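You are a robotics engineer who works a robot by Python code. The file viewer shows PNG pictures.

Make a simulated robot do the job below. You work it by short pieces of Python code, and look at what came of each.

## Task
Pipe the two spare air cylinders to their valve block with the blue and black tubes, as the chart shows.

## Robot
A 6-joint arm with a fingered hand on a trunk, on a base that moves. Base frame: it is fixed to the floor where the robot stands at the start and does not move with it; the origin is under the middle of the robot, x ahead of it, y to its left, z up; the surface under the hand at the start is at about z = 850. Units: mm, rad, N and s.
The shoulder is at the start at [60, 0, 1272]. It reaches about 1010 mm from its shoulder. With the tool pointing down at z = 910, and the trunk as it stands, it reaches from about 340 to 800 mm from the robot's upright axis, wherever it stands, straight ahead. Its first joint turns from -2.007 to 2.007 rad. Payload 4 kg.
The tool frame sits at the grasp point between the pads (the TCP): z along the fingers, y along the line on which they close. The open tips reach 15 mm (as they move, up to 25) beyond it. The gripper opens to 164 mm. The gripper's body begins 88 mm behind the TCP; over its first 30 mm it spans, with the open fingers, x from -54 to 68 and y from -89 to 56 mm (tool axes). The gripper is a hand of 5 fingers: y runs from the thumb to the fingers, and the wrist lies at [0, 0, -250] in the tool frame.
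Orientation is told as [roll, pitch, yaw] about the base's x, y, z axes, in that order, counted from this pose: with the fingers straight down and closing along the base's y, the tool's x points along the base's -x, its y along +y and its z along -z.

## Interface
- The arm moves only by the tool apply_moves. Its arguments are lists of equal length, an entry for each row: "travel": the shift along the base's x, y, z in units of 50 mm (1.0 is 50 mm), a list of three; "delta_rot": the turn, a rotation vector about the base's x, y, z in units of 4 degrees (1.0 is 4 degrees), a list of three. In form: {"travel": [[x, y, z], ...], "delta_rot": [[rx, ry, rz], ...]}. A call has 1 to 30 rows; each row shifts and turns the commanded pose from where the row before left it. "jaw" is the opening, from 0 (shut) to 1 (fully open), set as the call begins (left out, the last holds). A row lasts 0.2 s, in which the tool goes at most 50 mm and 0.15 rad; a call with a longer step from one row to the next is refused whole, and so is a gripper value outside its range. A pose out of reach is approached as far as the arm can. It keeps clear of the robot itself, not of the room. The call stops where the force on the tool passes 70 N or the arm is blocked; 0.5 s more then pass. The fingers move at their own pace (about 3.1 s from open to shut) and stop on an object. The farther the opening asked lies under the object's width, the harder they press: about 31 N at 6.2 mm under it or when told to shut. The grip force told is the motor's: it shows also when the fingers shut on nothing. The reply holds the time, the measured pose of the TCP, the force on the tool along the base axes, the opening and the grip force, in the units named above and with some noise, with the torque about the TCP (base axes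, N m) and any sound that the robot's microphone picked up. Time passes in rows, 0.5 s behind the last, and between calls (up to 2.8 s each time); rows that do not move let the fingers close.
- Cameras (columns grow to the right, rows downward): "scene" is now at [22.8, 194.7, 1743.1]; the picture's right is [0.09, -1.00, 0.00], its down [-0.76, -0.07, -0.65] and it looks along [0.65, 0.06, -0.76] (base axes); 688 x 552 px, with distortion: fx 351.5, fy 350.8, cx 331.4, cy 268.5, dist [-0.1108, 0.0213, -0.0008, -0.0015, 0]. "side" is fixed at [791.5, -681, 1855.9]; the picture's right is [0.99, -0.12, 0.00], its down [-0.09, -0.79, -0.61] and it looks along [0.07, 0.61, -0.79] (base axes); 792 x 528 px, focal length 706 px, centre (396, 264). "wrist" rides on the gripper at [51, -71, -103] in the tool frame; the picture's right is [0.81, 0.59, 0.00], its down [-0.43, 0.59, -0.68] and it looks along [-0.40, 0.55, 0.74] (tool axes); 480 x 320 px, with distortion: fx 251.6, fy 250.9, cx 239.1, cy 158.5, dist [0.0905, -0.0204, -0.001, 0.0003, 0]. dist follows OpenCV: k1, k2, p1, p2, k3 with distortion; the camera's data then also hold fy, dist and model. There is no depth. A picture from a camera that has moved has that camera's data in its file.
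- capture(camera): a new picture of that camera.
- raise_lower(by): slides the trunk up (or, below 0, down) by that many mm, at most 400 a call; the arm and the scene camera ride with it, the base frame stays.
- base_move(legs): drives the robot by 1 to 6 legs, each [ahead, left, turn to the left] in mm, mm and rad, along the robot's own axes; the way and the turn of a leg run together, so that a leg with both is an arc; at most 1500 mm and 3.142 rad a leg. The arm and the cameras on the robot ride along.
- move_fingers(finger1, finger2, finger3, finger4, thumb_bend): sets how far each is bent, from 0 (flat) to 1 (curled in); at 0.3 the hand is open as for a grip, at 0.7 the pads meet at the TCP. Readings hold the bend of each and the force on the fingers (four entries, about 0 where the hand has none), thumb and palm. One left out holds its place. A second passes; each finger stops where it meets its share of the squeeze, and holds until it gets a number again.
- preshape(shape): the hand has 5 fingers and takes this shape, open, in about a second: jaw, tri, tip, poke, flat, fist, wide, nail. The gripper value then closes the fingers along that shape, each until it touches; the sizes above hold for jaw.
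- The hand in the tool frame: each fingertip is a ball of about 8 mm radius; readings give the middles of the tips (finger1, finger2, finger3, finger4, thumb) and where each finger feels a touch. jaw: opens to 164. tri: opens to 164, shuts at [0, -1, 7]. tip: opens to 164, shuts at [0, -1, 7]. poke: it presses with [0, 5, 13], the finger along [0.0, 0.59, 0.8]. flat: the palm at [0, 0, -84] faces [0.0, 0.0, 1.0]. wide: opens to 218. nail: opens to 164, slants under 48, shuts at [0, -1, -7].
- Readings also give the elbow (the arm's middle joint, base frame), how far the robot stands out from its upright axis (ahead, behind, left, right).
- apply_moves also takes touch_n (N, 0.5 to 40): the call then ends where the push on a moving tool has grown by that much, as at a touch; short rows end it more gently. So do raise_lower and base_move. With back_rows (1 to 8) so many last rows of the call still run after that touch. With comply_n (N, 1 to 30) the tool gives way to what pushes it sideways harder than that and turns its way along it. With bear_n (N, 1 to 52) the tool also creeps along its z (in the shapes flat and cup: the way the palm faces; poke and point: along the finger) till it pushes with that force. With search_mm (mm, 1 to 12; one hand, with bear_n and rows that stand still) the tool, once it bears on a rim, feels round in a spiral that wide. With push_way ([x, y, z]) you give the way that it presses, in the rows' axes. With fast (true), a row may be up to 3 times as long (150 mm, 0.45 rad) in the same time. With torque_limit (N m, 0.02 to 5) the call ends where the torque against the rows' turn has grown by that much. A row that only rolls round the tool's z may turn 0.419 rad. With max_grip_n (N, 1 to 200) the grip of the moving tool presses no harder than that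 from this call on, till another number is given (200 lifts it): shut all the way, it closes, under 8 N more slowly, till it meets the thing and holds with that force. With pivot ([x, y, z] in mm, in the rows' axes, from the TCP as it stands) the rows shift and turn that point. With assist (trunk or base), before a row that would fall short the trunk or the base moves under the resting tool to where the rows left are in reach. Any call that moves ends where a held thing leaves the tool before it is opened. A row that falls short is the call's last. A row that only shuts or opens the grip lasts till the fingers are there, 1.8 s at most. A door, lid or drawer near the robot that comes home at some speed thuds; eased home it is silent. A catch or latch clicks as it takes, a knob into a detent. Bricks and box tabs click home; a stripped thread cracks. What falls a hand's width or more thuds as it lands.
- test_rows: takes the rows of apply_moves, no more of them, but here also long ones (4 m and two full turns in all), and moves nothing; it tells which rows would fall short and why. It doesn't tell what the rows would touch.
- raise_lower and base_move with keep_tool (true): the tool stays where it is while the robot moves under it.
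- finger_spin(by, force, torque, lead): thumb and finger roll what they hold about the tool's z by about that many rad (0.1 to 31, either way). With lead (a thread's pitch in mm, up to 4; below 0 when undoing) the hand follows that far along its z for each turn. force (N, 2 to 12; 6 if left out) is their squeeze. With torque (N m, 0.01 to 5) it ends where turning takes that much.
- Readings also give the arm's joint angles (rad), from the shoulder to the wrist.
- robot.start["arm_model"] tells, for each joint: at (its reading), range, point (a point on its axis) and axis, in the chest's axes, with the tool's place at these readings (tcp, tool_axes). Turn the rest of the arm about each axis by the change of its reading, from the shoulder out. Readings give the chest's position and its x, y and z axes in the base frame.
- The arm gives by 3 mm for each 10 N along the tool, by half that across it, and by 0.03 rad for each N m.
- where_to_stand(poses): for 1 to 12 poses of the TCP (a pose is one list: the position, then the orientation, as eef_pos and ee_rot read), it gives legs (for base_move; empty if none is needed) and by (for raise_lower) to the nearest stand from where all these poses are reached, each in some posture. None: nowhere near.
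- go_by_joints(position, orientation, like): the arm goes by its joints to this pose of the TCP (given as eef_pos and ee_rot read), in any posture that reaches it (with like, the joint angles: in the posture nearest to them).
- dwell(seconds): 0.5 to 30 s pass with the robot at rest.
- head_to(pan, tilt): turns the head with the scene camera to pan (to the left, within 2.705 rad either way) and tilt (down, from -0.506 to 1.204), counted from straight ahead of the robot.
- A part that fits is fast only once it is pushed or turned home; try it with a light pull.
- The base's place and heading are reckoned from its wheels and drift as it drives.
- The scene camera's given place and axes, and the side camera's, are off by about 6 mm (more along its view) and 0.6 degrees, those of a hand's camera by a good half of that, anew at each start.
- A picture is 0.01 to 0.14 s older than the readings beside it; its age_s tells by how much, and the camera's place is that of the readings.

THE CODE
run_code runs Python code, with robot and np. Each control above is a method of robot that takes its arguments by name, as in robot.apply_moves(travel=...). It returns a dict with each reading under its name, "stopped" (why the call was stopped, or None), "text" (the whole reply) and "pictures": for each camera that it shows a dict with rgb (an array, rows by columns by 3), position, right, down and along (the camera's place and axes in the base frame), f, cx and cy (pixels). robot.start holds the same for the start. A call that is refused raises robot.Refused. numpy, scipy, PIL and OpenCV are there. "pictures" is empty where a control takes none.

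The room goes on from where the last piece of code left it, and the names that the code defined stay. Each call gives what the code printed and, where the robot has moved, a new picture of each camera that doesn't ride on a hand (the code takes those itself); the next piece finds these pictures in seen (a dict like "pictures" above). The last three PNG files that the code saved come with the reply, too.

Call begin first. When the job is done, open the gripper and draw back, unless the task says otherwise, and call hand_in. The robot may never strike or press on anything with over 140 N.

Request:
begin()

```text
The code runs in /workdir/runs/start0.
clock: 0.0
eef_pos: [518.5, 36.7, 1205.8]
ee_rot: [-0.002, 0.0, 0.002]
contact_force: [-0.6, -0.4, -0.4]
wrist_torque: [0.01, -0.04, 0.01]
opening: 164.1
finger_force: 0.1
shape: jaw
bend: [0.3, 0.3, 0.3, 0.3, 0.3]
finger forces: [0.0, 0.0, 0.0, 0.0, 0.0, 0.0]
fingertips: [[85.6, -28.3, 7.8], [52.4, 73.4, 6.8], [-53.2, 73.6, 6.9], [-84.3, -28.1, 6.7], [-0.7, -89.2, 5.7]]
joint angles: [-0.079, 0.131, 0.0, 1.939, 0.0, 1.072, -1.492]
elbow: [143.3, 8.3, 1616.7]
trunk travel left (down, up): [-800.0, 190.0]
robot x, y, heading: [0.0, -2.9, 0.001]
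stands out: [615.0, 308.0, 308.0, 308.0]
chest position: [0.7, 1.1, 1271.3]
chest axes: [[1.0, 0.0, -0.0011], [0.0, 1.0, -0.001], [0.0011, 0.001, 1.0]]
head pan, tilt: [0.093, 0.864]
at 0 s; pictures: scene, side
```

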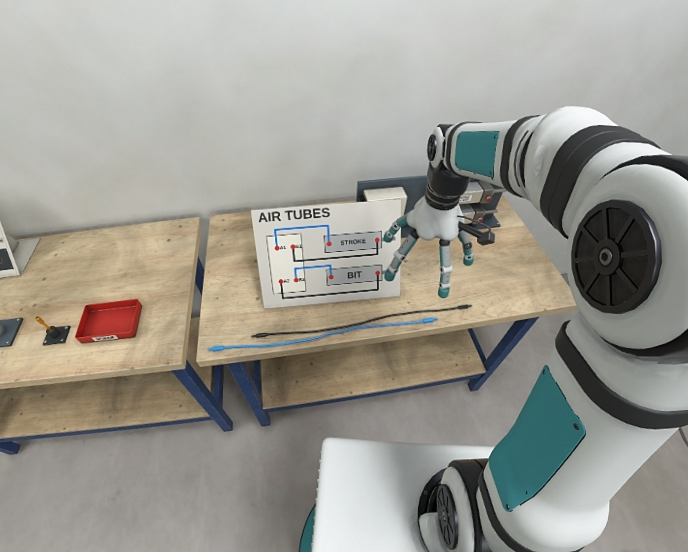

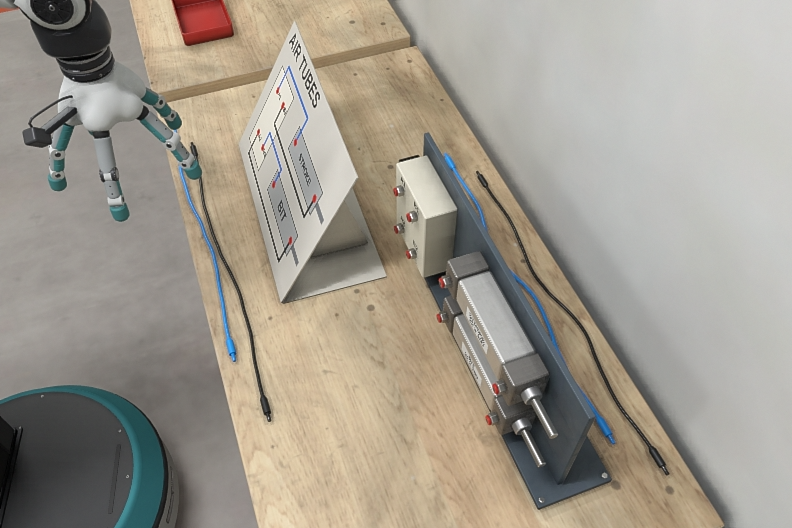

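```python
import numpy as np, cv2
from PIL import Image
print(robot.start.keys())
for k,v in robot.start.items():
    if k not in('pictures','text'): print(k,v)
for n,p in robot.start['pictures'].items():
    print(n,{k:v for k,v in p.items() if k!='rgb'})
def crop(p,box,s,name):
    im=Image.fromarray(p['rgb'] if isinstance(p,dict) else p).crop(box)
    im=im.resize((int(im.width*s),int(im.height*s)),Image.BICUBIC); im.save(name)
crop(robot.start['pictures']['scene'],(190,160,530,370),4,'a.png')
crop(robot.start['pictures']['side'],(370,120,700,528),3,'b.png')
w=robot.capture('wrist')
print(w.keys())
```

```text
dict_keys(['stopped', 'text', 'clock', 'eef_pos', 'ee_rot', 'contact_force', 'wrist_torque', 'opening', 'finger_force', 'shape', 'bend', 'finger forces', 'fingertips', 'joint angles', 'elbow', 'trunk travel left (down, up)', 'robot x, y, heading', 'stands out', 'chest position', 'chest axes', 'head pan, tilt', 'pictures', 'arm_model'])
stopped None
clock 0.0
eef_pos [518.5, 36.7, 1205.8]
ee_rot [-0.002, 0.0, 0.002]
contact_force [-0.6, -0.4, -0.4]
wrist_torque [0.01, -0.04, 0.01]
opening 164.1
finger_force 0.1
shape jaw
bend [0.3, 0.3, 0.3, 0.3, 0.3]
finger forces [0.0, 0.0, 0.0, 0.0, 0.0, 0.0]
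fingertips [[85.6, -28.3, 7.8], [52.4, 73.4, 6.8], [-53.2, 73.6, 6.9], [-84.3, -28.1, 6.7], [-0.7, -89.2, 5.7]]
joint angles [-0.079, 0.131, 0.0, 1.939, 0.0, 1.072, -1.492]
elbow [143.3, 8.3, 1616.7]
trunk travel left (down, up) [-800.0, 190.0]
robot x, y, heading [0.0, -2.9, 0.001]
stands out [615.0, 308.0, 308.0, 308.0]
chest position [0.7, 1.1, 1271.3]
chest axes [[1.0, 0.0, -0.0011], [0.0, 1.0, -0.001], [0.0011, 0.001, 1.0]]
head pan, tilt [0.093, 0.864]
arm_model {'at': [-0.07889, 0.13055, 0.0, 1.93924, -0.00017, 1.07181, -1.49191], 'range': [[-1.95477, 1.95477], [-0.31416, 2.70526], [0.0, 0.0], [0.03491, 2.56563], [-2.86234, 2.86234], [-1.41372, 1.41372], [-3.00197, 3.00197]], 'point': [[58.8, -1.1, -99.6], [58.7, -1.2, 0.4], [72.3, -0.2, 105.3], [142.6, 5.1, 345.2], [274.5, 15.6, 317.6], [515.2, 34.7, 186.3], [515.3, 34.8, 116.3]], 'axis': [[0.0011, 0.001, -1.0], [-0.0789, 0.9969, 0.0009], [0.0, 0.0, 0.0], [-0.0789, 0.9969, 0.0009], [0.8758, 0.0697, -0.4776], [-0.0789, 0.9969, 0.0008], [0.001, 0.0009, -1.0]], 'slides': [False, False, False, False, False, False, False], 'tcp': [515.5, 34.9, -63.7], 'tool_axes': [[-1.0, -0.0001, -0.001], [-0.0001, 1.0, 0.0009], [0.001, 0.0009, -1.0]]}
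scene {'position': array([  22.8,  194.7, 1743.1]), 'right': array([ 9.260e-02, -9.957e-01,  9.000e-04]), 'down': array([-0.7576, -0.071 , -0.6488]), 'along': array([ 0.6461,  0.0594, -0.7609]), 'f': 351.5, 'cx': 331.4, 'cy': 268.5, 'fy': 350.8, 'dist': array([-0.1108,  0.0213, -0.0008, -0.0015,  0.    ]), 'model': 'radial', 'age_s': 0.04}
wrist {'position': array([ 466.4,  -32.2, 1310.1]), 'right': array([-0.8092,  0.5876,  0.0024]), 'down': array([0.4341, 0.595 , 0.6763]), 'along': array([ 0.396 ,  0.5483, -0.7366]), 'f': 251.6, 'cx': 239.1, 'cy': 158.5, 'fy': 250.9, 'dist': array([ 0.0905, -0.0204, -0.001 ,  0.0003,  0.    ]), 'model': 'radial', 'age_s': 0.031}
side {'position': array([ 791.5, -681. , 1855.9]), 'right': array([ 0.9931, -0.1172,  0.    ]), 'down': array([-0.0927, -0.7856, -0.6117]), 'along': array([ 0.0717,  0.6075, -0.7911]), 'f': 705.9, 'cx': 396.0, 'cy': 264.0, 'age_s': 0.028}
Traceback (most recent call last):
  File "code1", line 14, in <module>
    w=robot.capture('wrist')
TypeError: Robot.__getattr__.<locals>.call() takes 0 positional arguments but 1 was given
at 0 s; pictures: a.png, b.png
```

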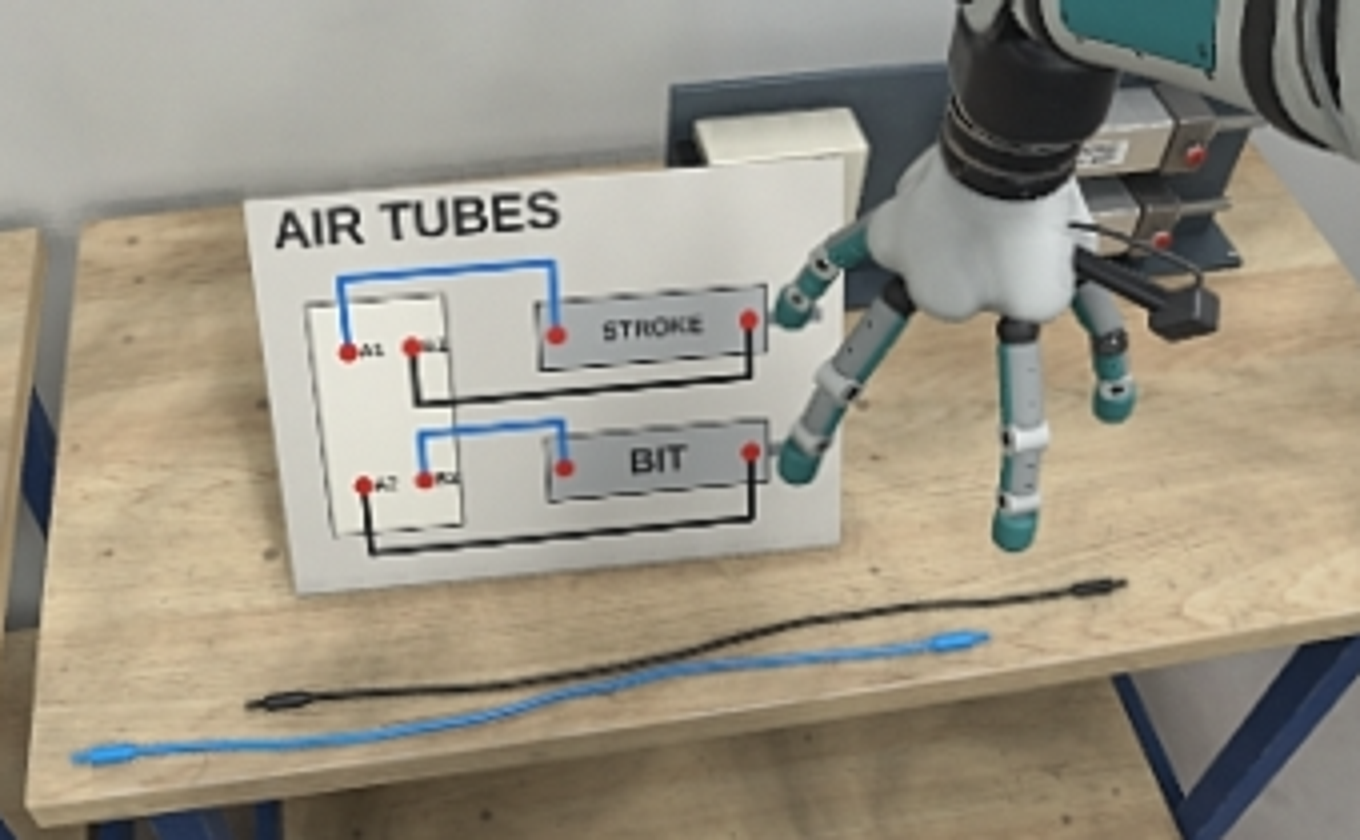

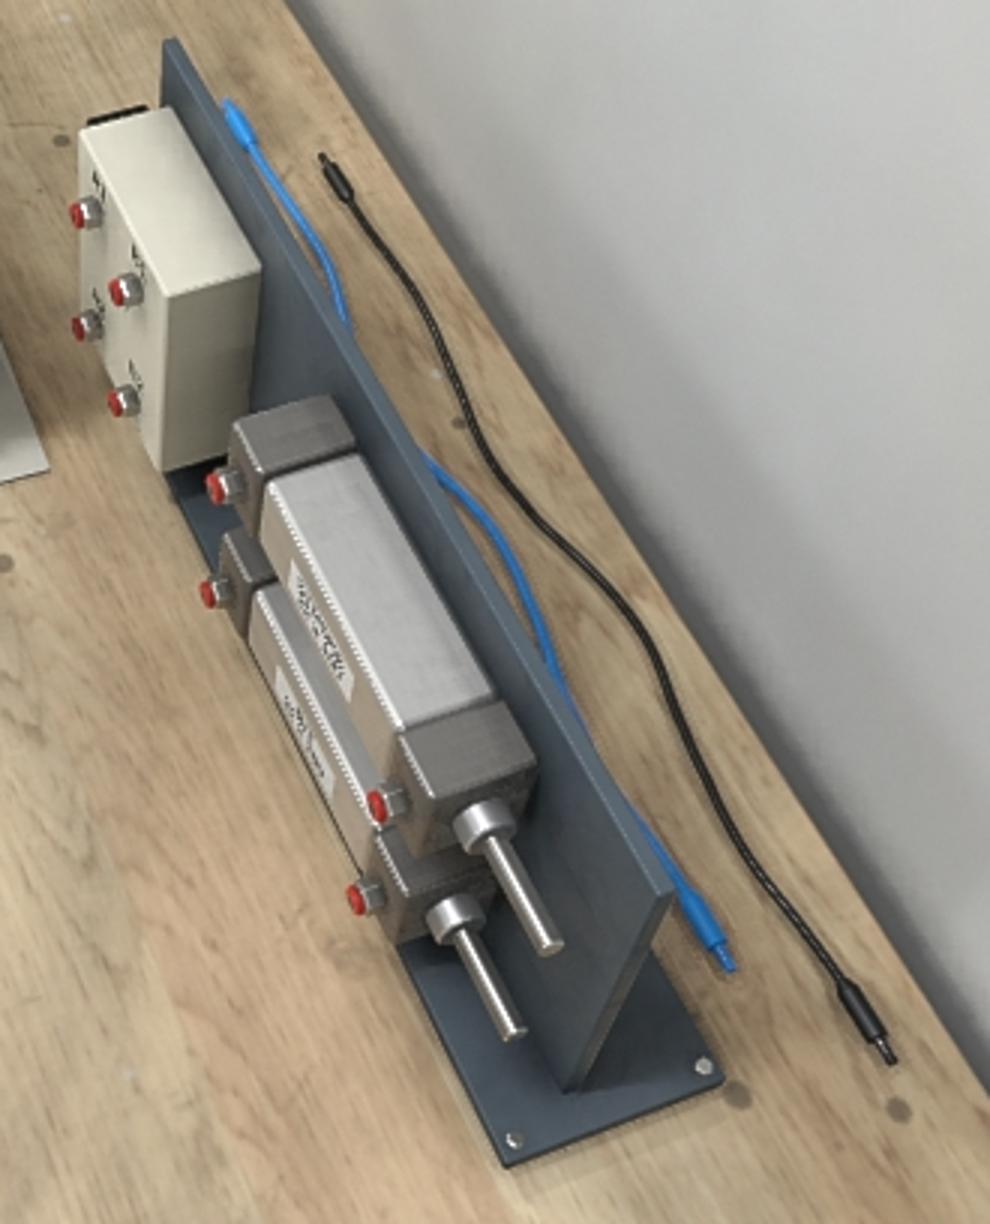

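```python
from scipy.spatial.transform import Rotation as Rot
import time
def K(p):
    return np.array([[p['f'],0,p['cx']],[0,p.get('fy',p['f']),p['cy']],[0,0,1.]])
def D(p):
    return np.array(p.get('dist',np.zeros(5)),float)
def Rc(p):
    return np.array([p['right'],p['down'],p['along']],float)
def ray(p,u,v):
    x=cv2.undistortPointsIter(np.array([[[u,v]]],float),K(p),D(p),None,None,(3,50,1e-9))[0,0]
    d=Rc(p).T@np.array([x[0],x[1],1.]); return np.array(p['position'],float),d/np.linalg.norm(d)
def onz(p,u,v,z):
    o,d=ray(p,u,v); return o+d*(z-o[2])/d[2]
def proj(p,X):
    X=np.atleast_2d(np.array(X,float)); Y=(X-p['position'])@Rc(p).T
    return cv2.projectPoints(Y,np.zeros(3),np.zeros(3),K(p),D(p))[0][:,0].squeeze()
def tri(obs):
    A=np.zeros((3,3));b=np.zeros(3)
    rs=[ray(*o) for o in obs]
    for o,d in rs:
        M=np.eye(3)-np.outer(d,d);A+=M;b+=M@o
    X=np.linalg.solve(A,b)
    return X,[round(float(np.linalg.norm(np.cross(X-o,d))),2) for o,d in rs]
np.set_printoptions(precision=2,suppress=True,linewidth=150)
S0=robot.start['pictures']['scene'];D0=robot.start['pictures']['side']
for n,(u,v) in dict(blueF_R=(234,358),blackF_R=(268,418),blackF_L=(194,145),blueB_L=(447,155),blueB_R=(613,442),blackB_L=(478,172),blackB_R=(667,473),chartFR=(283,302),chartBR=(386,278),baseFR=(539,508),baseBR=(611,480),tableFront=(258,527),tableFront2=(175,150),tableBack=(720,526),tableBack2=(415,46)).items():
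    print(n,onz(D0,u,v,853))
for n,(u,v) in dict(blueF_L=(209,349),blueF_R=(436,319),blackF_L=(252,336),blackF_R=(471,306),chartFL=(264,308),chartFR=(400,296),tabFL=(197,362)).items():
    print(n,onz(S0,u,v,853))
print('chart top R',tri([(S0,401,199),(D0,357,178)]))
print('chart top L',tri([(S0,251,210),(D0,294,21)]))
print('port top R',tri([(S0,488.7,198.5),(D0,370+378/3,120+805/3)]))
print('port bot R',tri([(S0,480.5,220),(D0,370+357/3,120+898/3)]))
print('blackFR',tri([(S0,471,306),(D0,269,421)]))
print('blueFR',tri([(S0,437,319),(D0,235,361)]))
w=robot.capture(camera='wrist')
print(w.keys())
Image.fromarray(w['pictures']['wrist']['rgb']).resize((960,640),Image.BICUBIC).save('a.png')
```

```text
blueF_R [597.77 -72.08 853.  ]
blackF_R [ 652.   -184.88  853.  ]
blackF_L [504.53 446.53 853.  ]
blueB_L [1018.62  356.01  853.  ]
blueB_R [1166.64 -284.89  853.  ]
blackB_L [1072.25  300.61  853.  ]
blackB_R [1230.44 -340.68  853.  ]
chartFR [679.21  29.73 853.  ]
chartBR [861.16  60.13 853.  ]
baseFR [1032.42 -368.68  853.  ]
baseBR [1146.01 -341.24  853.  ]
tableFront [ 637.   -348.62  853.  ]
tableFront2 [466.65 435.98 853.  ]
tableBack [1277.24 -422.8   853.  ]
tableBack2 [1003.11  729.54  853.  ]
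blueF_L [447.86 580.58 853.  ]
blueF_R [609.13 -66.95 853.  ]
blackF_L [502.16 468.12 853.  ]
blackF_R [ 666.1  -182.42  853.  ]
chartFL [601.41 454.08 853.  ]
chartFR [685.56  39.36 853.  ]
tabFL [405.02 602.07 853.  ]
chart top R (array([ 825.8 ,   65.27, 1112.97]), [8.93, 8.93])
chart top L (array([ 743.14,  480.42, 1110.27]), [7.31, 7.31])
port top R (array([ 981.16, -251.74, 1021.13]), [10.43, 10.43])
port bot R (array([ 980.99, -252.62,  926.67]), [9.16, 9.16])
blackFR (array([ 658.51, -185.57,  855.01]), [7.02, 7.02])
blueFR (array([603.59, -73.34, 853.72]), [6.08, 6.08])
dict_keys(['stopped', 'text', 'taken', 'pictures'])
at 0 s; pictures: a.png
```

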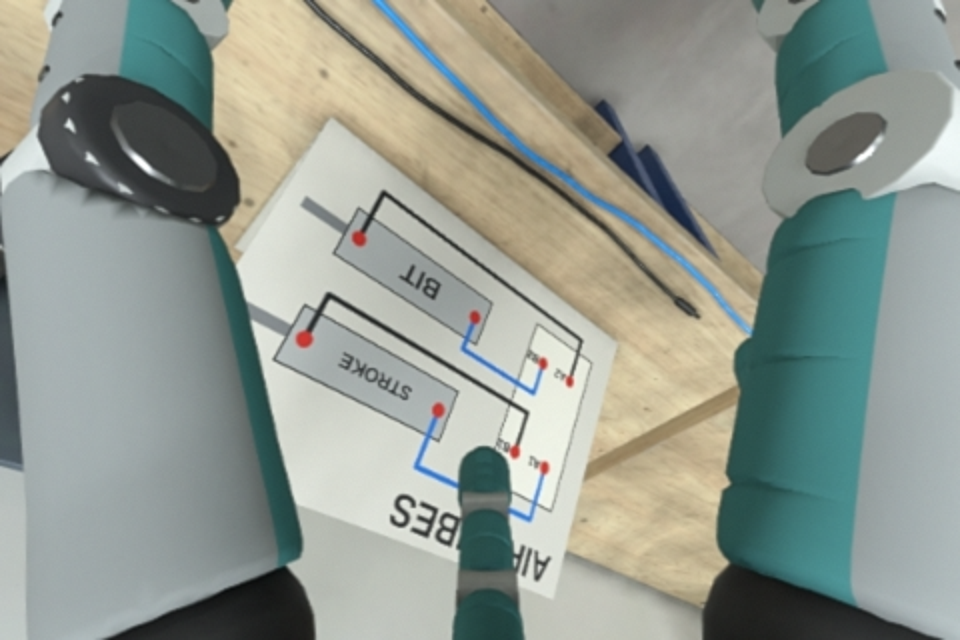

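```python
def show(r,keys=('eef_pos','ee_rot','contact_force','wrist_torque','opening','finger_force','stopped')):
    print({k:r.get(k) for k in keys})
def cap(c): return robot.capture(camera=c)['pictures'][c]
def still(n=1,**kw): return robot.apply_moves(travel=[[0,0,0]]*n,delta_rot=[[0,0,0]]*n,**kw)
ims=[]
for sh in ('tip','tri','nail'):
    r=robot.preshape(shape=sh)
    print(sh,r['opening'],r['bend'],r['fingertips'])
    for j in (0.3,0.12,0.06):
        r=still(3,jaw=j); r=still(3)
        print('  ',j,r['opening'],r['bend'],r['fingertips'])
    w=cap('wrist'); s=cap('side')
    ims.append(np.hstack([w['rgb'],cv2.resize(s['rgb'][40:253,0:213],(320,320),interpolation=cv2.INTER_CUBIC)]))
Image.fromarray(np.vstack(ims)).save('a.png')
print(r['text'])
```

```text
tip 164.1 [0.08, 0.3, 0.3, 0.08, 0.2] [[110.4, -36.8, -9.9], [52.4, 73.4, 6.8], [-53.2, 73.6, 6.9], [-110.2, -36.0, -8.9], [-0.7, -89.2, 5.7]]
   0.3 49.8 [0.0, 0.58, 0.58, 0.0, 0.58] [[113.4, -36.5, -11.2], [19.3, 25.7, 6.6], [-18.8, 25.7, 5.5], [-113.3, -36.3, -10.5], [-0.1, -32.5, 5.8]]
   0.12 20.5 [0.0, 0.65, 0.65, 0.0, 0.65] [[112.4, -35.7, -9.8], [11.1, 15.2, 5.7], [-11.2, 15.6, 5.6], [-112.1, -36.8, -9.4], [-0.2, -18.4, 6.3]]
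   0.06 10.4 [0.0, 0.68, 0.68, 0.0, 0.67] [[112.6, -37.1, -10.7], [8.2, 9.7, 6.3], [-7.2, 9.8, 6.5], [-112.8, -36.9, -10.3], [0.6, -12.4, 6.0]]
tri 154.8 [0.0, 0.31, 0.31, 0.0, 0.32] [[112.6, -37.1, -10.7], [50.6, 70.6, 8.3], [-51.0, 70.2, 8.2], [-112.8, -36.9, -10.3], [0.4, -88.0, 7.0]]
   0.3 50.1 [0.0, 0.58, 0.58, 0.0, 0.58] [[113.1, -36.1, -11.0], [19.1, 26.8, 5.8], [-18.2, 26.2, 6.5], [-113.6, -36.3, -10.8], [-0.3, -31.8, 5.5]]
   0.12 19.6 [0.0, 0.65, 0.65, 0.0, 0.65] [[112.6, -35.6, -10.0], [9.5, 14.0, 6.4], [-9.8, 13.9, 6.4], [-112.7, -36.3, -10.0], [-0.1, -18.3, 7.1]]
   0.06 9.9 [0.05, 0.68, 0.68, 0.05, 0.68] [[109.1, -35.3, -8.0], [7.9, 9.5, 5.7], [-8.2, 10.4, 6.1], [-109.6, -34.9, -8.3], [0.8, -13.1, 6.9]]
nail 156.7 [0.05, 0.31, 0.32, 0.05, 0.32] [[109.1, -35.3, -8.0], [50.9, 70.1, 8.0], [-51.0, 70.4, 8.1], [-109.6, -34.9, -8.3], [-0.4, -88.8, 7.5]]
   0.3 49.4 [0.02, 0.62, 0.62, 0.02, 0.52] [[110.0, -35.4, -7.7], [19.3, 25.8, -6.4], [-19.3, 25.6, -7.1], [-110.2, -36.2, -7.4], [0.2, -32.3, -6.3]]
   0.12 18.8 [0.06, 0.71, 0.71, 0.07, 0.6] [[108.7, -34.7, -6.9], [10.3, 14.1, -7.8], [-11.0, 13.7, -6.0], [-109.0, -35.2, -6.7], [1.3, -17.9, -6.7]]
   0.06 10.3 [0.0, 0.73, 0.73, 0.0, 0.62] [[111.0, -36.4, -9.2], [7.6, 11.6, -8.3], [-7.8, 9.5, -6.7], [-111.3, -35.7, -8.5], [0.1, -13.0, -7.9]]
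clock: 30.7
eef_pos: [516.8, 36.2, 1206.6]
ee_rot: [-0.002, 0.0, 0.002]
contact_force: [0.8, -0.2, 0.4]
mean force: [0.02, 0.25, 0.14]
wrist_torque: [-0.01, -0.01, 0.0]
opening: 10.3
finger_force: 0.1
shape: nail
bend: [0.0, 0.73, 0.73, 0.0, 0.62]
finger forces: [0.1, 0.1, 0.1, 0.0, 0.1, 0.1]
fingertips: [[111.0, -36.4, -9.2], [7.6, 11.6, -8.3], [-7.8, 9.5, -6.7], [-111.3, -35.7, -8.5], [0.1, -13.0, -7.9]]
joint angles: [-0.077, 0.127, 0.0, 1.941, -0.002, 1.075, -1.492]
elbow: [144.5, 8.5, 1617.6]
joints allow a turn about the tool's z of: [4.363, -1.396]
trunk travel left (down, up): [-800.0, 190.0]
robot x, y, heading: [0.0, -2.9, 0.001]
stands out: [641.0, 308.0, 308.0, 308.0]
chest position: [0.7, 1.1, 1271.3]
chest axes: [[1.0, 0.0, -0.0011], [0.0, 1.0, -0.001], [0.0011, 0.001, 1.0]]
head pan, tilt: [0.093, 0.864]
at 31 s; pictures: scene, side, a.png
```

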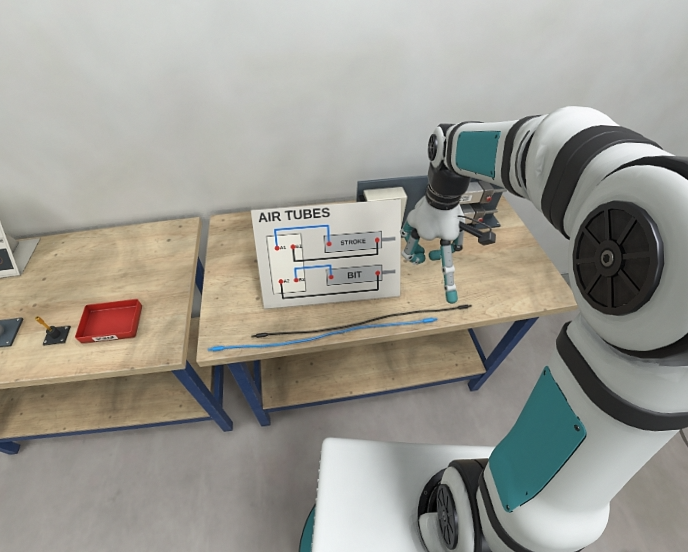

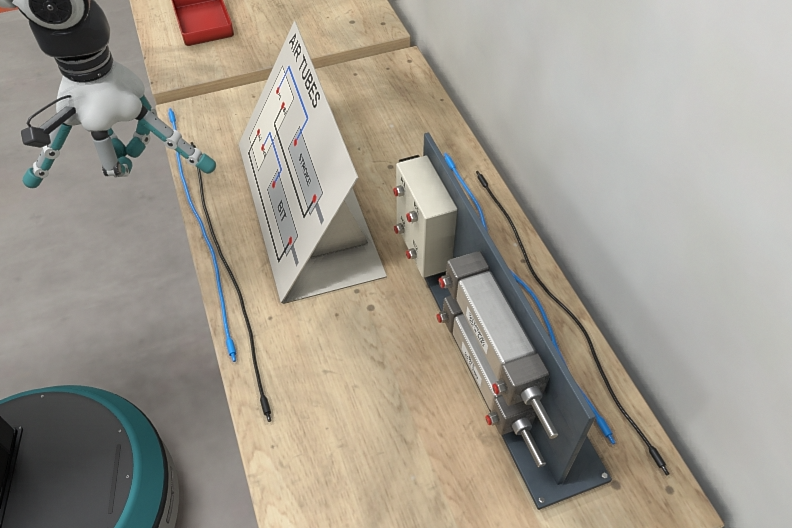

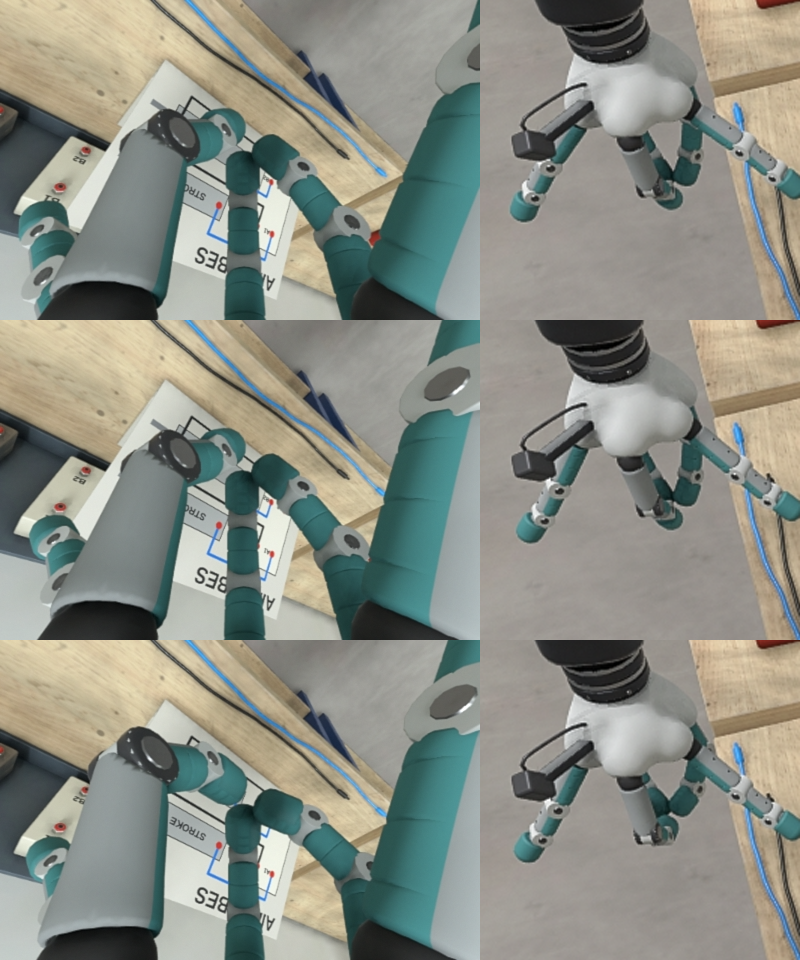

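```python
r=robot.preshape(shape='jaw')
ims=[]
def snap2():
    w=cap('wrist'); s=cap('side'); c=cap('scene')
    return np.hstack([w['rgb'],cv2.resize(s['rgb'][40:253,0:213],(320,320),interpolation=cv2.INTER_CUBIC),cv2.resize(c['rgb'][190:310,380:500],(320,320),interpolation=cv2.INTER_CUBIC)])
for b in (0.5,0.7,0.8,0.9,1.0):
    r=robot.move_fingers(finger1=b,finger4=b)
    r=robot.dwell(seconds=0.6)
    print(b,r['bend'],r['fingertips'],r['finger forces'])
    if b in(0.8,1.0): ims.append(snap2())
for b in (0.5,0.6,0.66):
    r=robot.move_fingers(finger2=b,finger3=b,thumb_bend=b)
    r=robot.dwell(seconds=0.6)
    print(b,r['bend'],r['fingertips'],r['finger forces'],r['opening'],r['shape'])
ims.append(snap2())
Image.fromarray(np.vstack(ims)).save('a.png')
```

```text
0.5 [0.5, 0.3, 0.3, 0.5, 0.31] [[46.8, -15.1, 7.2], [52.9, 72.1, 6.9], [-53.0, 71.7, 8.1], [-47.3, -14.8, 7.0], [-0.3, -90.3, 6.4]] [0.1, 0.1, 0.0, 0.1, 0.1, 0.1]
0.7 [0.7, 0.3, 0.3, 0.7, 0.32] [[7.7, -3.5, 6.3], [52.9, 72.1, 6.9], [-53.0, 71.7, 8.1], [-8.0, -3.4, 6.5], [-0.3, -90.3, 6.4]] [0.0, 0.1, 0.1, 0.1, 0.0, 0.1]
0.8 [0.73, 0.3, 0.3, 0.73, 0.32] [[4.8, 0.9, 0.6], [52.9, 72.1, 6.9], [-53.0, 71.7, 8.1], [-5.0, 0.6, 1.0], [-0.3, -90.3, 6.4]] [0.0, 0.1, 0.0, 0.1, 0.0, 0.0]
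0.9 [0.74, 0.3, 0.3, 0.74, 0.32] [[4.2, 3.6, 0.1], [52.9, 72.1, 6.9], [-53.0, 71.7, 8.1], [-5.1, 4.3, -1.5], [-0.3, -90.3, 6.4]] [0.0, 0.0, 0.0, 0.0, 0.1, 0.0]
1.0 [0.74, 0.3, 0.3, 0.74, 0.32] [[4.2, 3.6, 0.1], [52.9, 72.1, 6.9], [-53.0, 71.7, 8.1], [-5.1, 4.3, -1.5], [-0.3, -90.3, 6.4]] [0.0, 0.0, 0.1, 0.0, 0.1, 0.0]
0.5 [0.74, 0.5, 0.5, 0.74, 0.5] [[4.2, 3.6, 0.1], [29.1, 40.3, 6.8], [-28.6, 39.0, 7.5], [-5.1, 4.3, -1.5], [-0.1, -48.7, 6.8]] [0.0, 0.0, 0.1, 0.1, 0.0, 0.0] 37.4 fingers
0.6 [0.74, 0.6, 0.6, 0.74, 0.6] [[4.2, 3.6, 0.1], [17.0, 23.2, 6.0], [-17.8, 23.3, 5.3], [-5.1, 4.3, -1.5], [-0.2, -29.0, 7.4]] [0.0, 0.1, 0.0, 0.0, 0.0, 0.1] 17.4 fingers
0.66 [0.74, 0.65, 0.65, 0.74, 0.66] [[4.2, 3.6, 0.1], [10.0, 14.5, 6.7], [-10.0, 13.8, 6.5], [-5.1, 4.3, -1.5], [-0.5, -17.6, 6.7]] [0.0, 0.0, 0.1, 0.1, 0.1, 0.0] 6.4 fingers
at 45 s; pictures: scene, side, a.png
```

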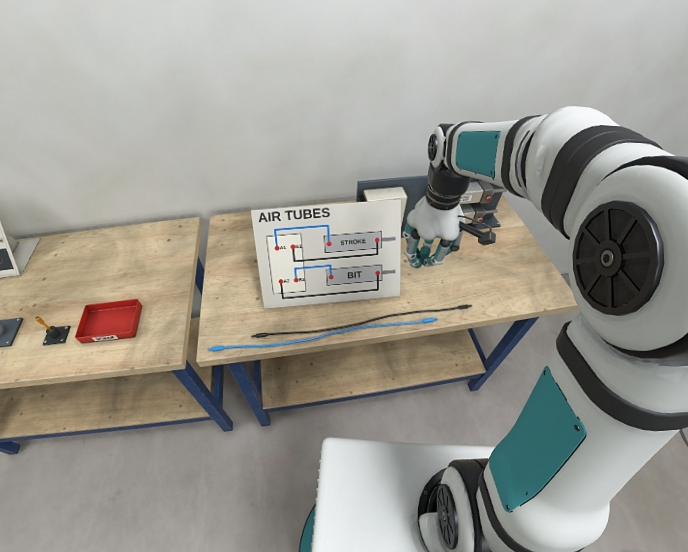

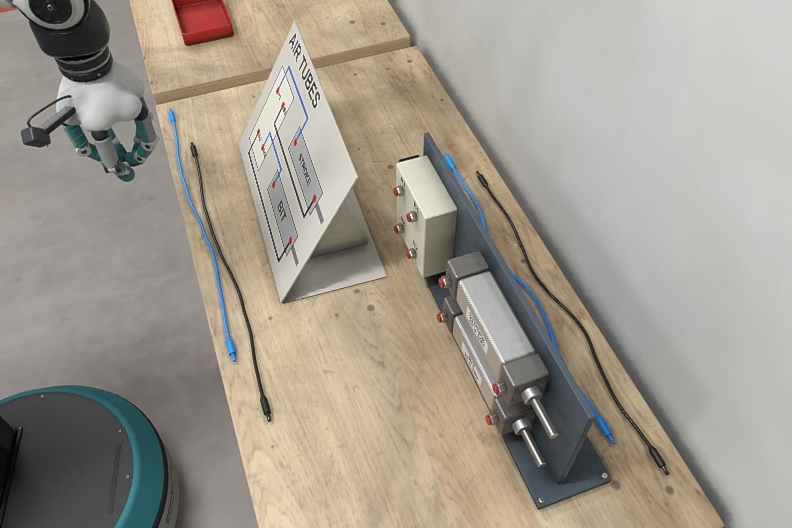

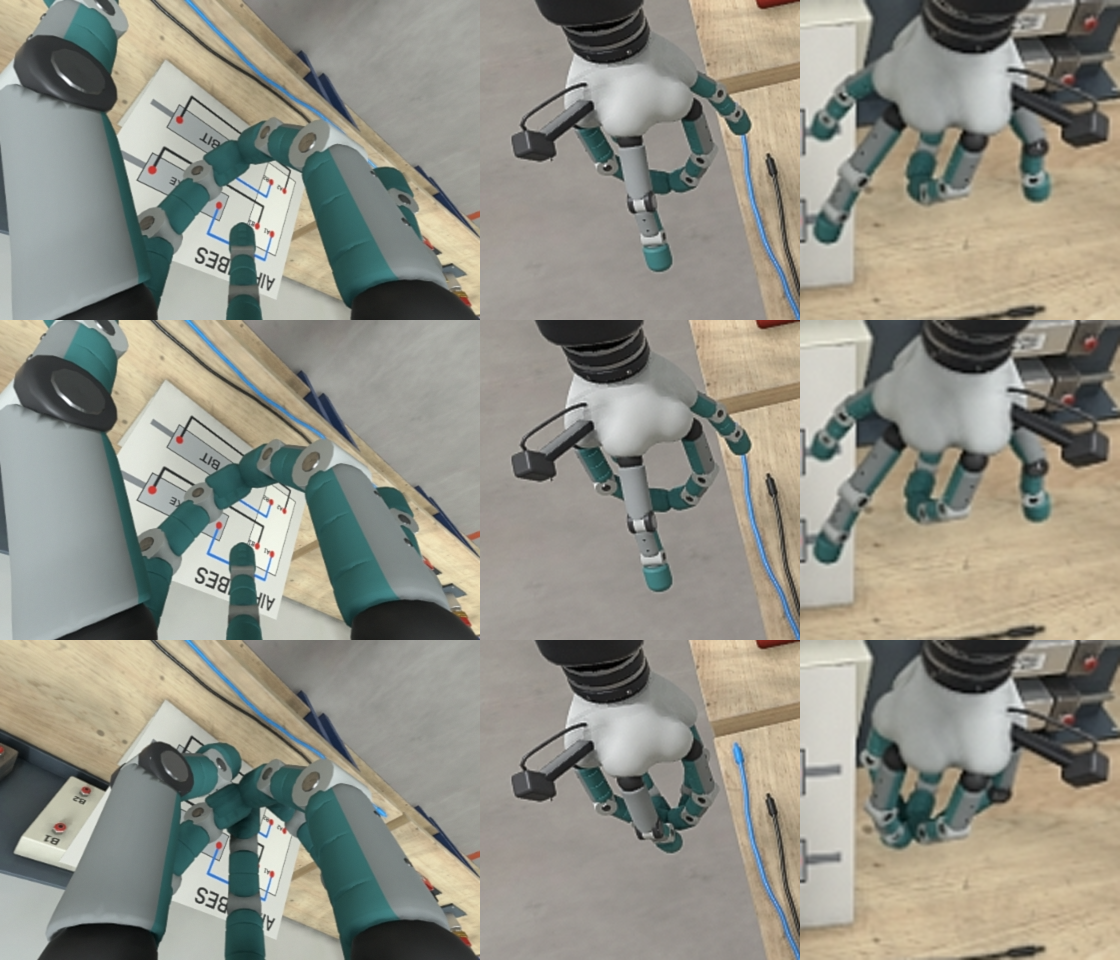

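```python
r=robot.preshape(shape='jaw')
r=robot.dwell(seconds=1)
ims=[]
for b in (0.7,0.75,0.8,0.85,0.9,0.95,1.0):
    r=robot.move_fingers(finger4=b)
    r=robot.dwell(seconds=0.6)
    print(b,r['bend'],r['fingertips'][3],r['finger forces'])
ims.append(snap2())
for b in (0.7,0.8,0.9,1.0):
    r=robot.move_fingers(finger1=b)
    r=robot.dwell(seconds=0.6)
    print(b,r['bend'],r['fingertips'],r['finger forces'])
ims.append(snap2())
for b in (0.5,0.6,0.66):
    r=robot.move_fingers(finger2=b,finger3=b,thumb_bend=b)
    r=robot.dwell(seconds=0.6)
    print(b,r['bend'],r['fingertips'],r['finger forces'],r['opening'],r['shape'])
ims.append(snap2())
Image.fromarray(np.vstack(ims)).save('a.png')
```

```text
0.7 [0.3, 0.3, 0.3, 0.64, 0.32] [-17.2, -6.0, 10.4] [0.0, 0.0, 0.0, 0.0, 0.1, 0.0]
0.75 [0.3, 0.3, 0.3, 0.75, 0.32] [0.0, 0.1, -0.6] [0.1, 0.1, 0.0, 0.0, 0.0, 0.0]
0.8 [0.3, 0.3, 0.3, 0.8, 0.32] [6.9, 3.0, -8.4] [0.1, 0.0, 0.1, 0.1, 0.0, 0.1]
0.85 [0.3, 0.3, 0.3, 0.85, 0.33] [13.7, 3.9, -17.8] [0.0, 0.1, 0.0, 0.0, 0.0, 0.0]
0.9 [0.3, 0.3, 0.3, 0.9, 0.33] [17.0, 6.0, -27.8] [0.0, 0.0, 0.0, 0.0, 0.0, 0.0]
0.95 [0.3, 0.3, 0.3, 0.95, 0.33] [20.4, 6.4, -36.7] [0.1, 0.1, 0.0, 0.0, 0.0, 0.0]
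1.0 [0.3, 0.3, 0.3, 1.0, 0.33] [19.9, 6.8, -47.9] [0.1, 0.0, 0.0, 0.0, 0.1, 0.0]
0.7 [0.6, 0.3, 0.3, 1.0, 0.33] [[23.5, -8.3, 11.3], [52.3, 73.6, 6.0], [-51.6, 71.9, 6.9], [19.9, 6.8, -47.9], [-0.2, -89.7, 6.4]] [0.0, 0.0, 0.0, 0.0, 0.0, 0.1]
0.8 [0.8, 0.3, 0.3, 1.0, 0.33] [[-8.1, 3.3, -8.8], [52.3, 73.6, 6.0], [-51.6, 71.9, 6.9], [19.9, 6.8, -47.9], [-0.2, -89.7, 6.4]] [0.1, 0.0, 0.1, 0.0, 0.1, 0.0]
0.9 [0.87, 0.3, 0.3, 1.0, 0.33] [[-13.7, 5.0, -22.5], [52.3, 73.6, 6.0], [-51.6, 71.9, 6.9], [20.0, 7.1, -48.8], [-0.2, -89.7, 6.4]] [0.1, 0.0, 0.0, 0.1, 0.1, 0.1]
1.0 [0.9, 0.3, 0.3, 1.0, 0.33] [[-15.6, 5.1, -27.7], [52.3, 73.6, 6.0], [-51.6, 71.9, 6.9], [20.1, 6.9, -51.8], [-0.2, -89.7, 6.4]] [0.0, 0.0, 0.0, 0.0, 0.0, 0.0]
0.5 [0.9, 0.5, 0.5, 1.0, 0.5] [[-15.6, 5.1, -27.7], [29.9, 40.1, 6.7], [-29.6, 39.9, 7.5], [21.3, 7.6, -53.4], [-0.4, -48.5, 7.1]] [0.0, 0.0, 0.1, 0.0, 0.0, 0.1] 51.2 fingers
0.6 [0.9, 0.6, 0.6, 1.0, 0.61] [[-15.6, 5.1, -27.7], [16.8, 22.5, 6.5], [-15.9, 23.1, 7.0], [21.3, 7.6, -53.4], [-0.2, -28.5, 7.1]] [0.1, 0.1, 0.0, 0.0, 0.1, 0.0] 35.9 fingers
0.66 [0.9, 0.66, 0.66, 1.0, 0.68] [[-15.6, 5.1, -27.7], [8.5, 14.2, 6.8], [-10.8, 13.2, 6.9], [21.3, 7.6, -53.4], [-0.6, -14.9, 5.0]] [0.0, 0.0, 0.1, 0.0, 0.1, 0.0] 25.9 fingers
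at 70 s; pictures: scene, side, a.png
```

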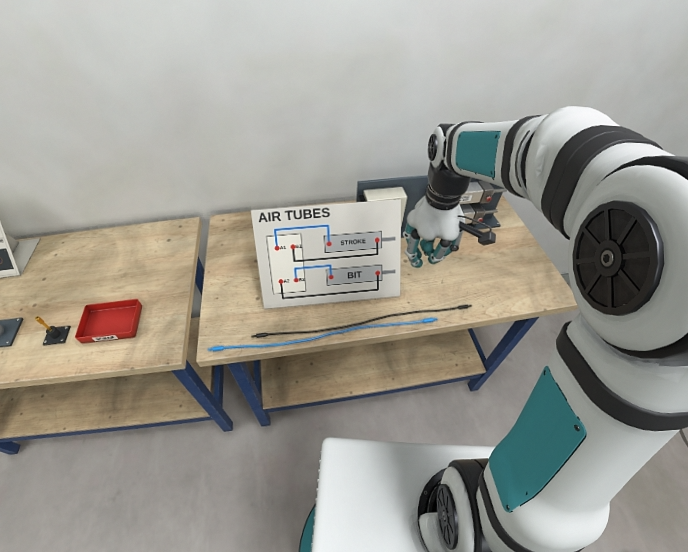

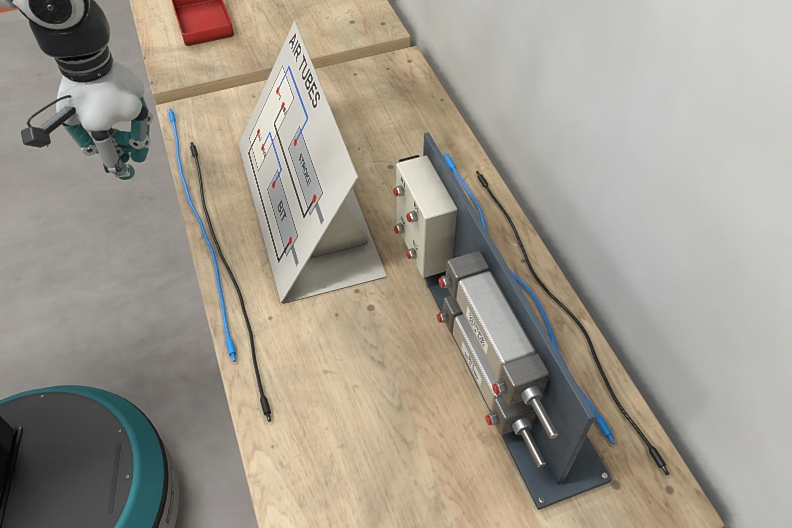

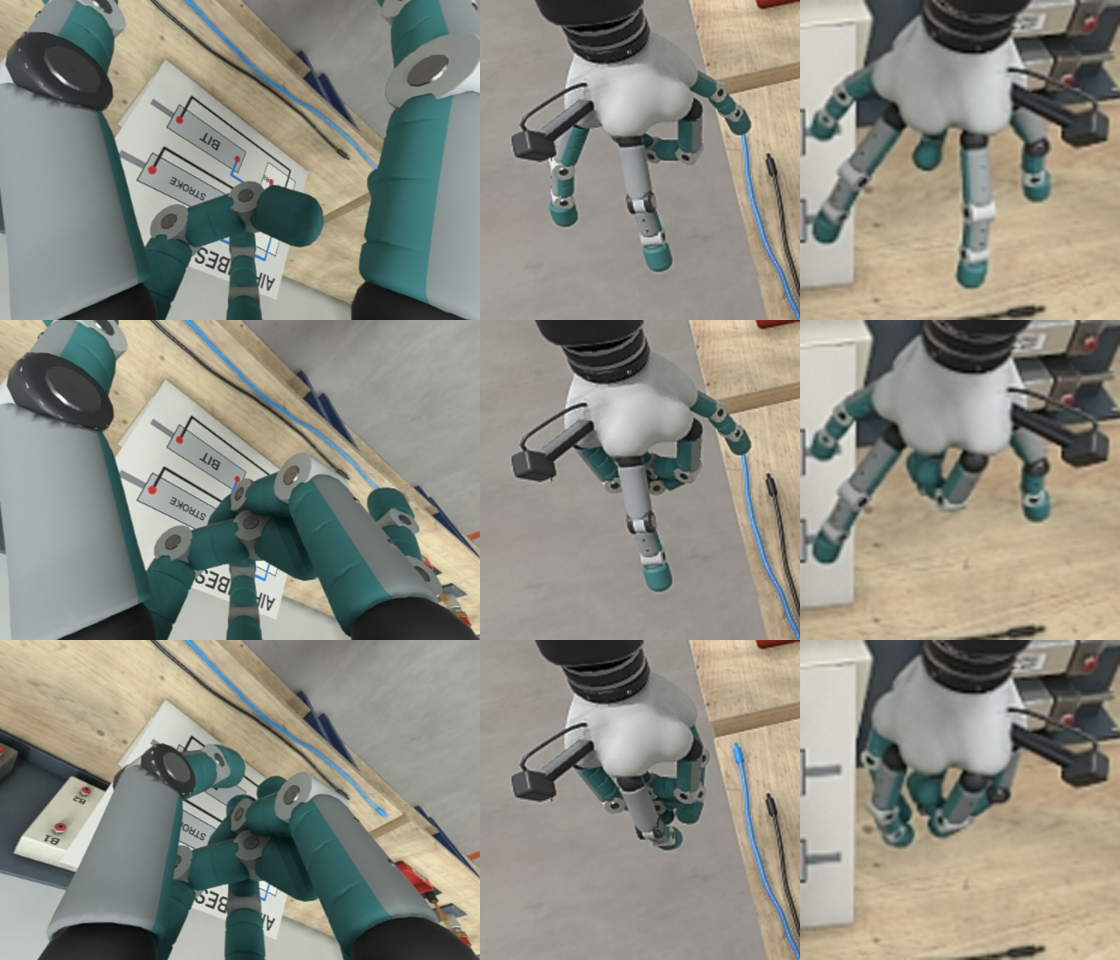

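```python
r=robot.move_fingers(finger2=0.3,finger3=0.3,thumb_bend=0.3); robot.dwell(seconds=0.6)
r=robot.move_fingers(finger1=0.3); robot.dwell(seconds=1)
r=robot.move_fingers(finger4=0.3); robot.dwell(seconds=1.5)
ims=[]
for sh in ('flat','fist','poke'):
    r=robot.preshape(shape=sh); r=robot.dwell(seconds=2)
    print(sh,r['opening'],r['bend'],r['fingertips'])
    ims.append(snap2())
r=robot.move_fingers(finger2=0.6,finger3=0.6,thumb_bend=0.6); r=robot.dwell(seconds=2)
print(r['opening'],r['bend'],r['fingertips'])
ims.append(snap2())
Image.fromarray(np.vstack(ims)).save('a.png')
```

```text
flat 0.0 [0.57, 0.58, 0.57, 0.57, 0.77] [[24.1, -4.0, 16.0], [14.5, 21.2, 15.2], [-12.6, 22.7, 14.8], [-25.9, -0.6, 16.0], [-0.3, 25.9, -10.1]]
fist 0.0 [0.81, 0.82, 0.81, 0.8, 1.0] [[-7.4, -16.6, -16.2], [6.9, -11.6, -16.9], [7.1, 3.1, -15.4], [-0.3, -3.1, -13.8], [-0.5, 15.7, -32.9]]
poke 0.0 [0.76, 0.75, 0.75, 0.75, 0.85] [[24.9, -7.3, -32.9], [16.6, 21.3, -32.2], [-16.0, 21.6, -30.7], [-26.4, -9.3, -30.8], [0.2, -0.3, 6.0]]
33.7 [0.76, 0.6, 0.6, 0.75, 0.6] [[24.9, -7.3, -32.9], [16.6, 23.2, 5.7], [-16.3, 23.2, 5.9], [-26.4, -9.3, -30.8], [-0.1, -27.2, 5.7]]
at 90 s; pictures: scene, side, a.png
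```

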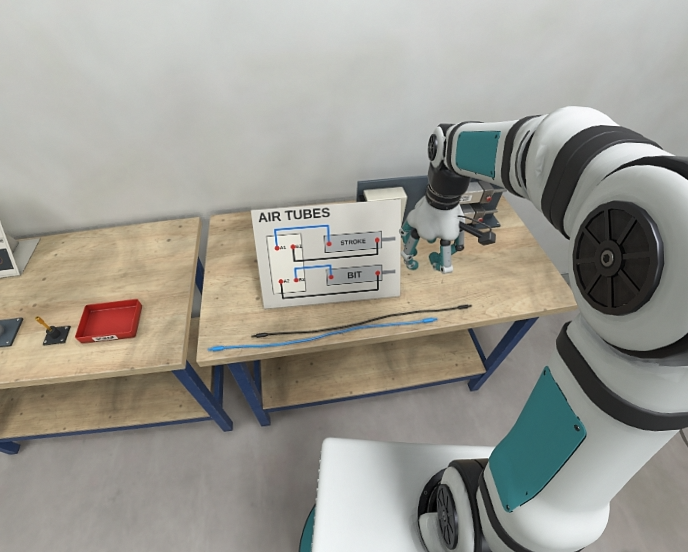

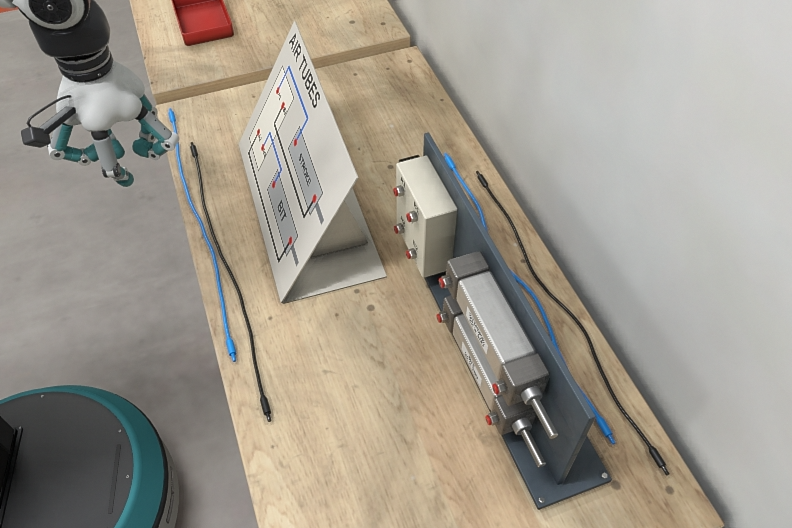

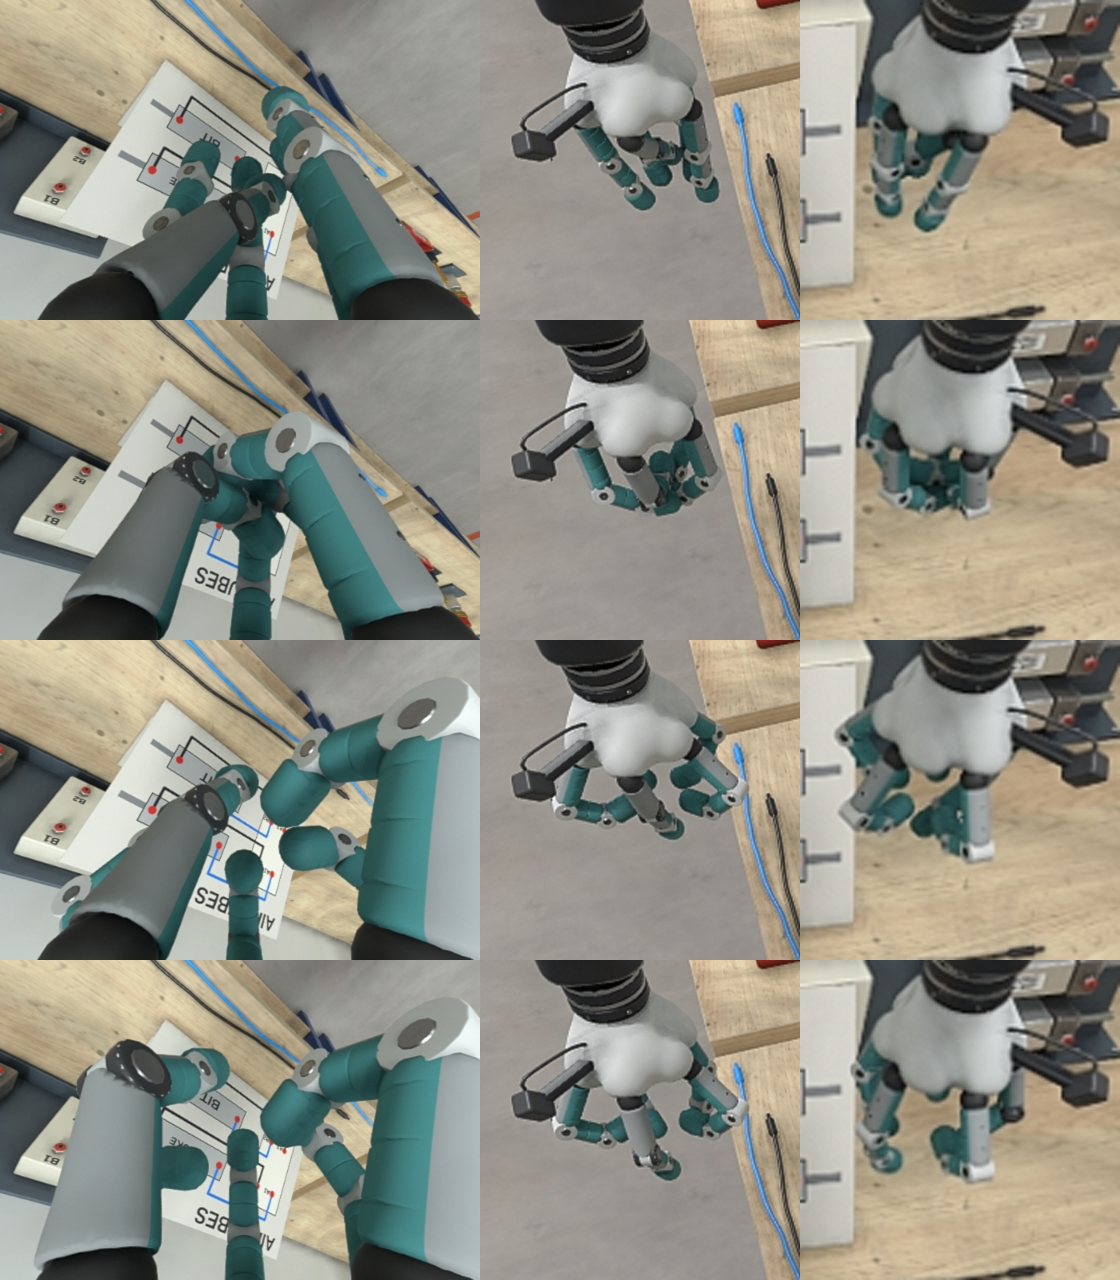

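```python
r=robot.preshape(shape='jaw')
r=robot.head_to(pan=-0.9,tilt=0.9); Image.fromarray(cap('scene')['rgb']).save('a.png')
r=robot.base_move(legs=[[0,0,0.198],[100,-380,0]])
print(r['text'])
r=robot.head_to(pan=0,tilt=0.85)
```

```text
clock: 95.9
eef_pos: [667.7, -212.7, 1207.1]
ee_rot: [-0.003, 0.003, 0.186]
contact_force: [0.2, 0.6, -1.4]
wrist_torque: [0.01, 0.0, 0.04]
opening: 163.1
finger_force: 0.1
shape: jaw
bend: [0.3, 0.3, 0.3, 0.3, 0.3]
finger forces: [0.0, 0.0, 0.1, 0.1, 0.0, 0.1]
fingertips: [[85.1, -28.5, 5.6], [52.6, 73.4, 6.9], [-52.9, 73.7, 7.0], [-86.2, -28.4, 7.8], [-0.4, -90.0, 5.9]]
joint angles: [-0.077, 0.127, 0.0, 1.941, -0.002, 1.075, -1.492]
elbow: [304.0, -314.4, 1616.3]
trunk travel left (down, up): [-800.0, 190.0]
robot x, y, heading: [165.6, -345.6, 0.191]
stands out: [614.0, 323.0, 312.0, 320.0]
chest position: [167.7, -342.8, 1271.8]
chest axes: [[0.9827, 0.1853, -0.0011], [-0.1853, 0.9827, -0.0008], [0.0009, 0.0009, 1.0]]
head pan, tilt: [-0.899, 0.901]
at 97 s; pictures: scene, side, a.png
```

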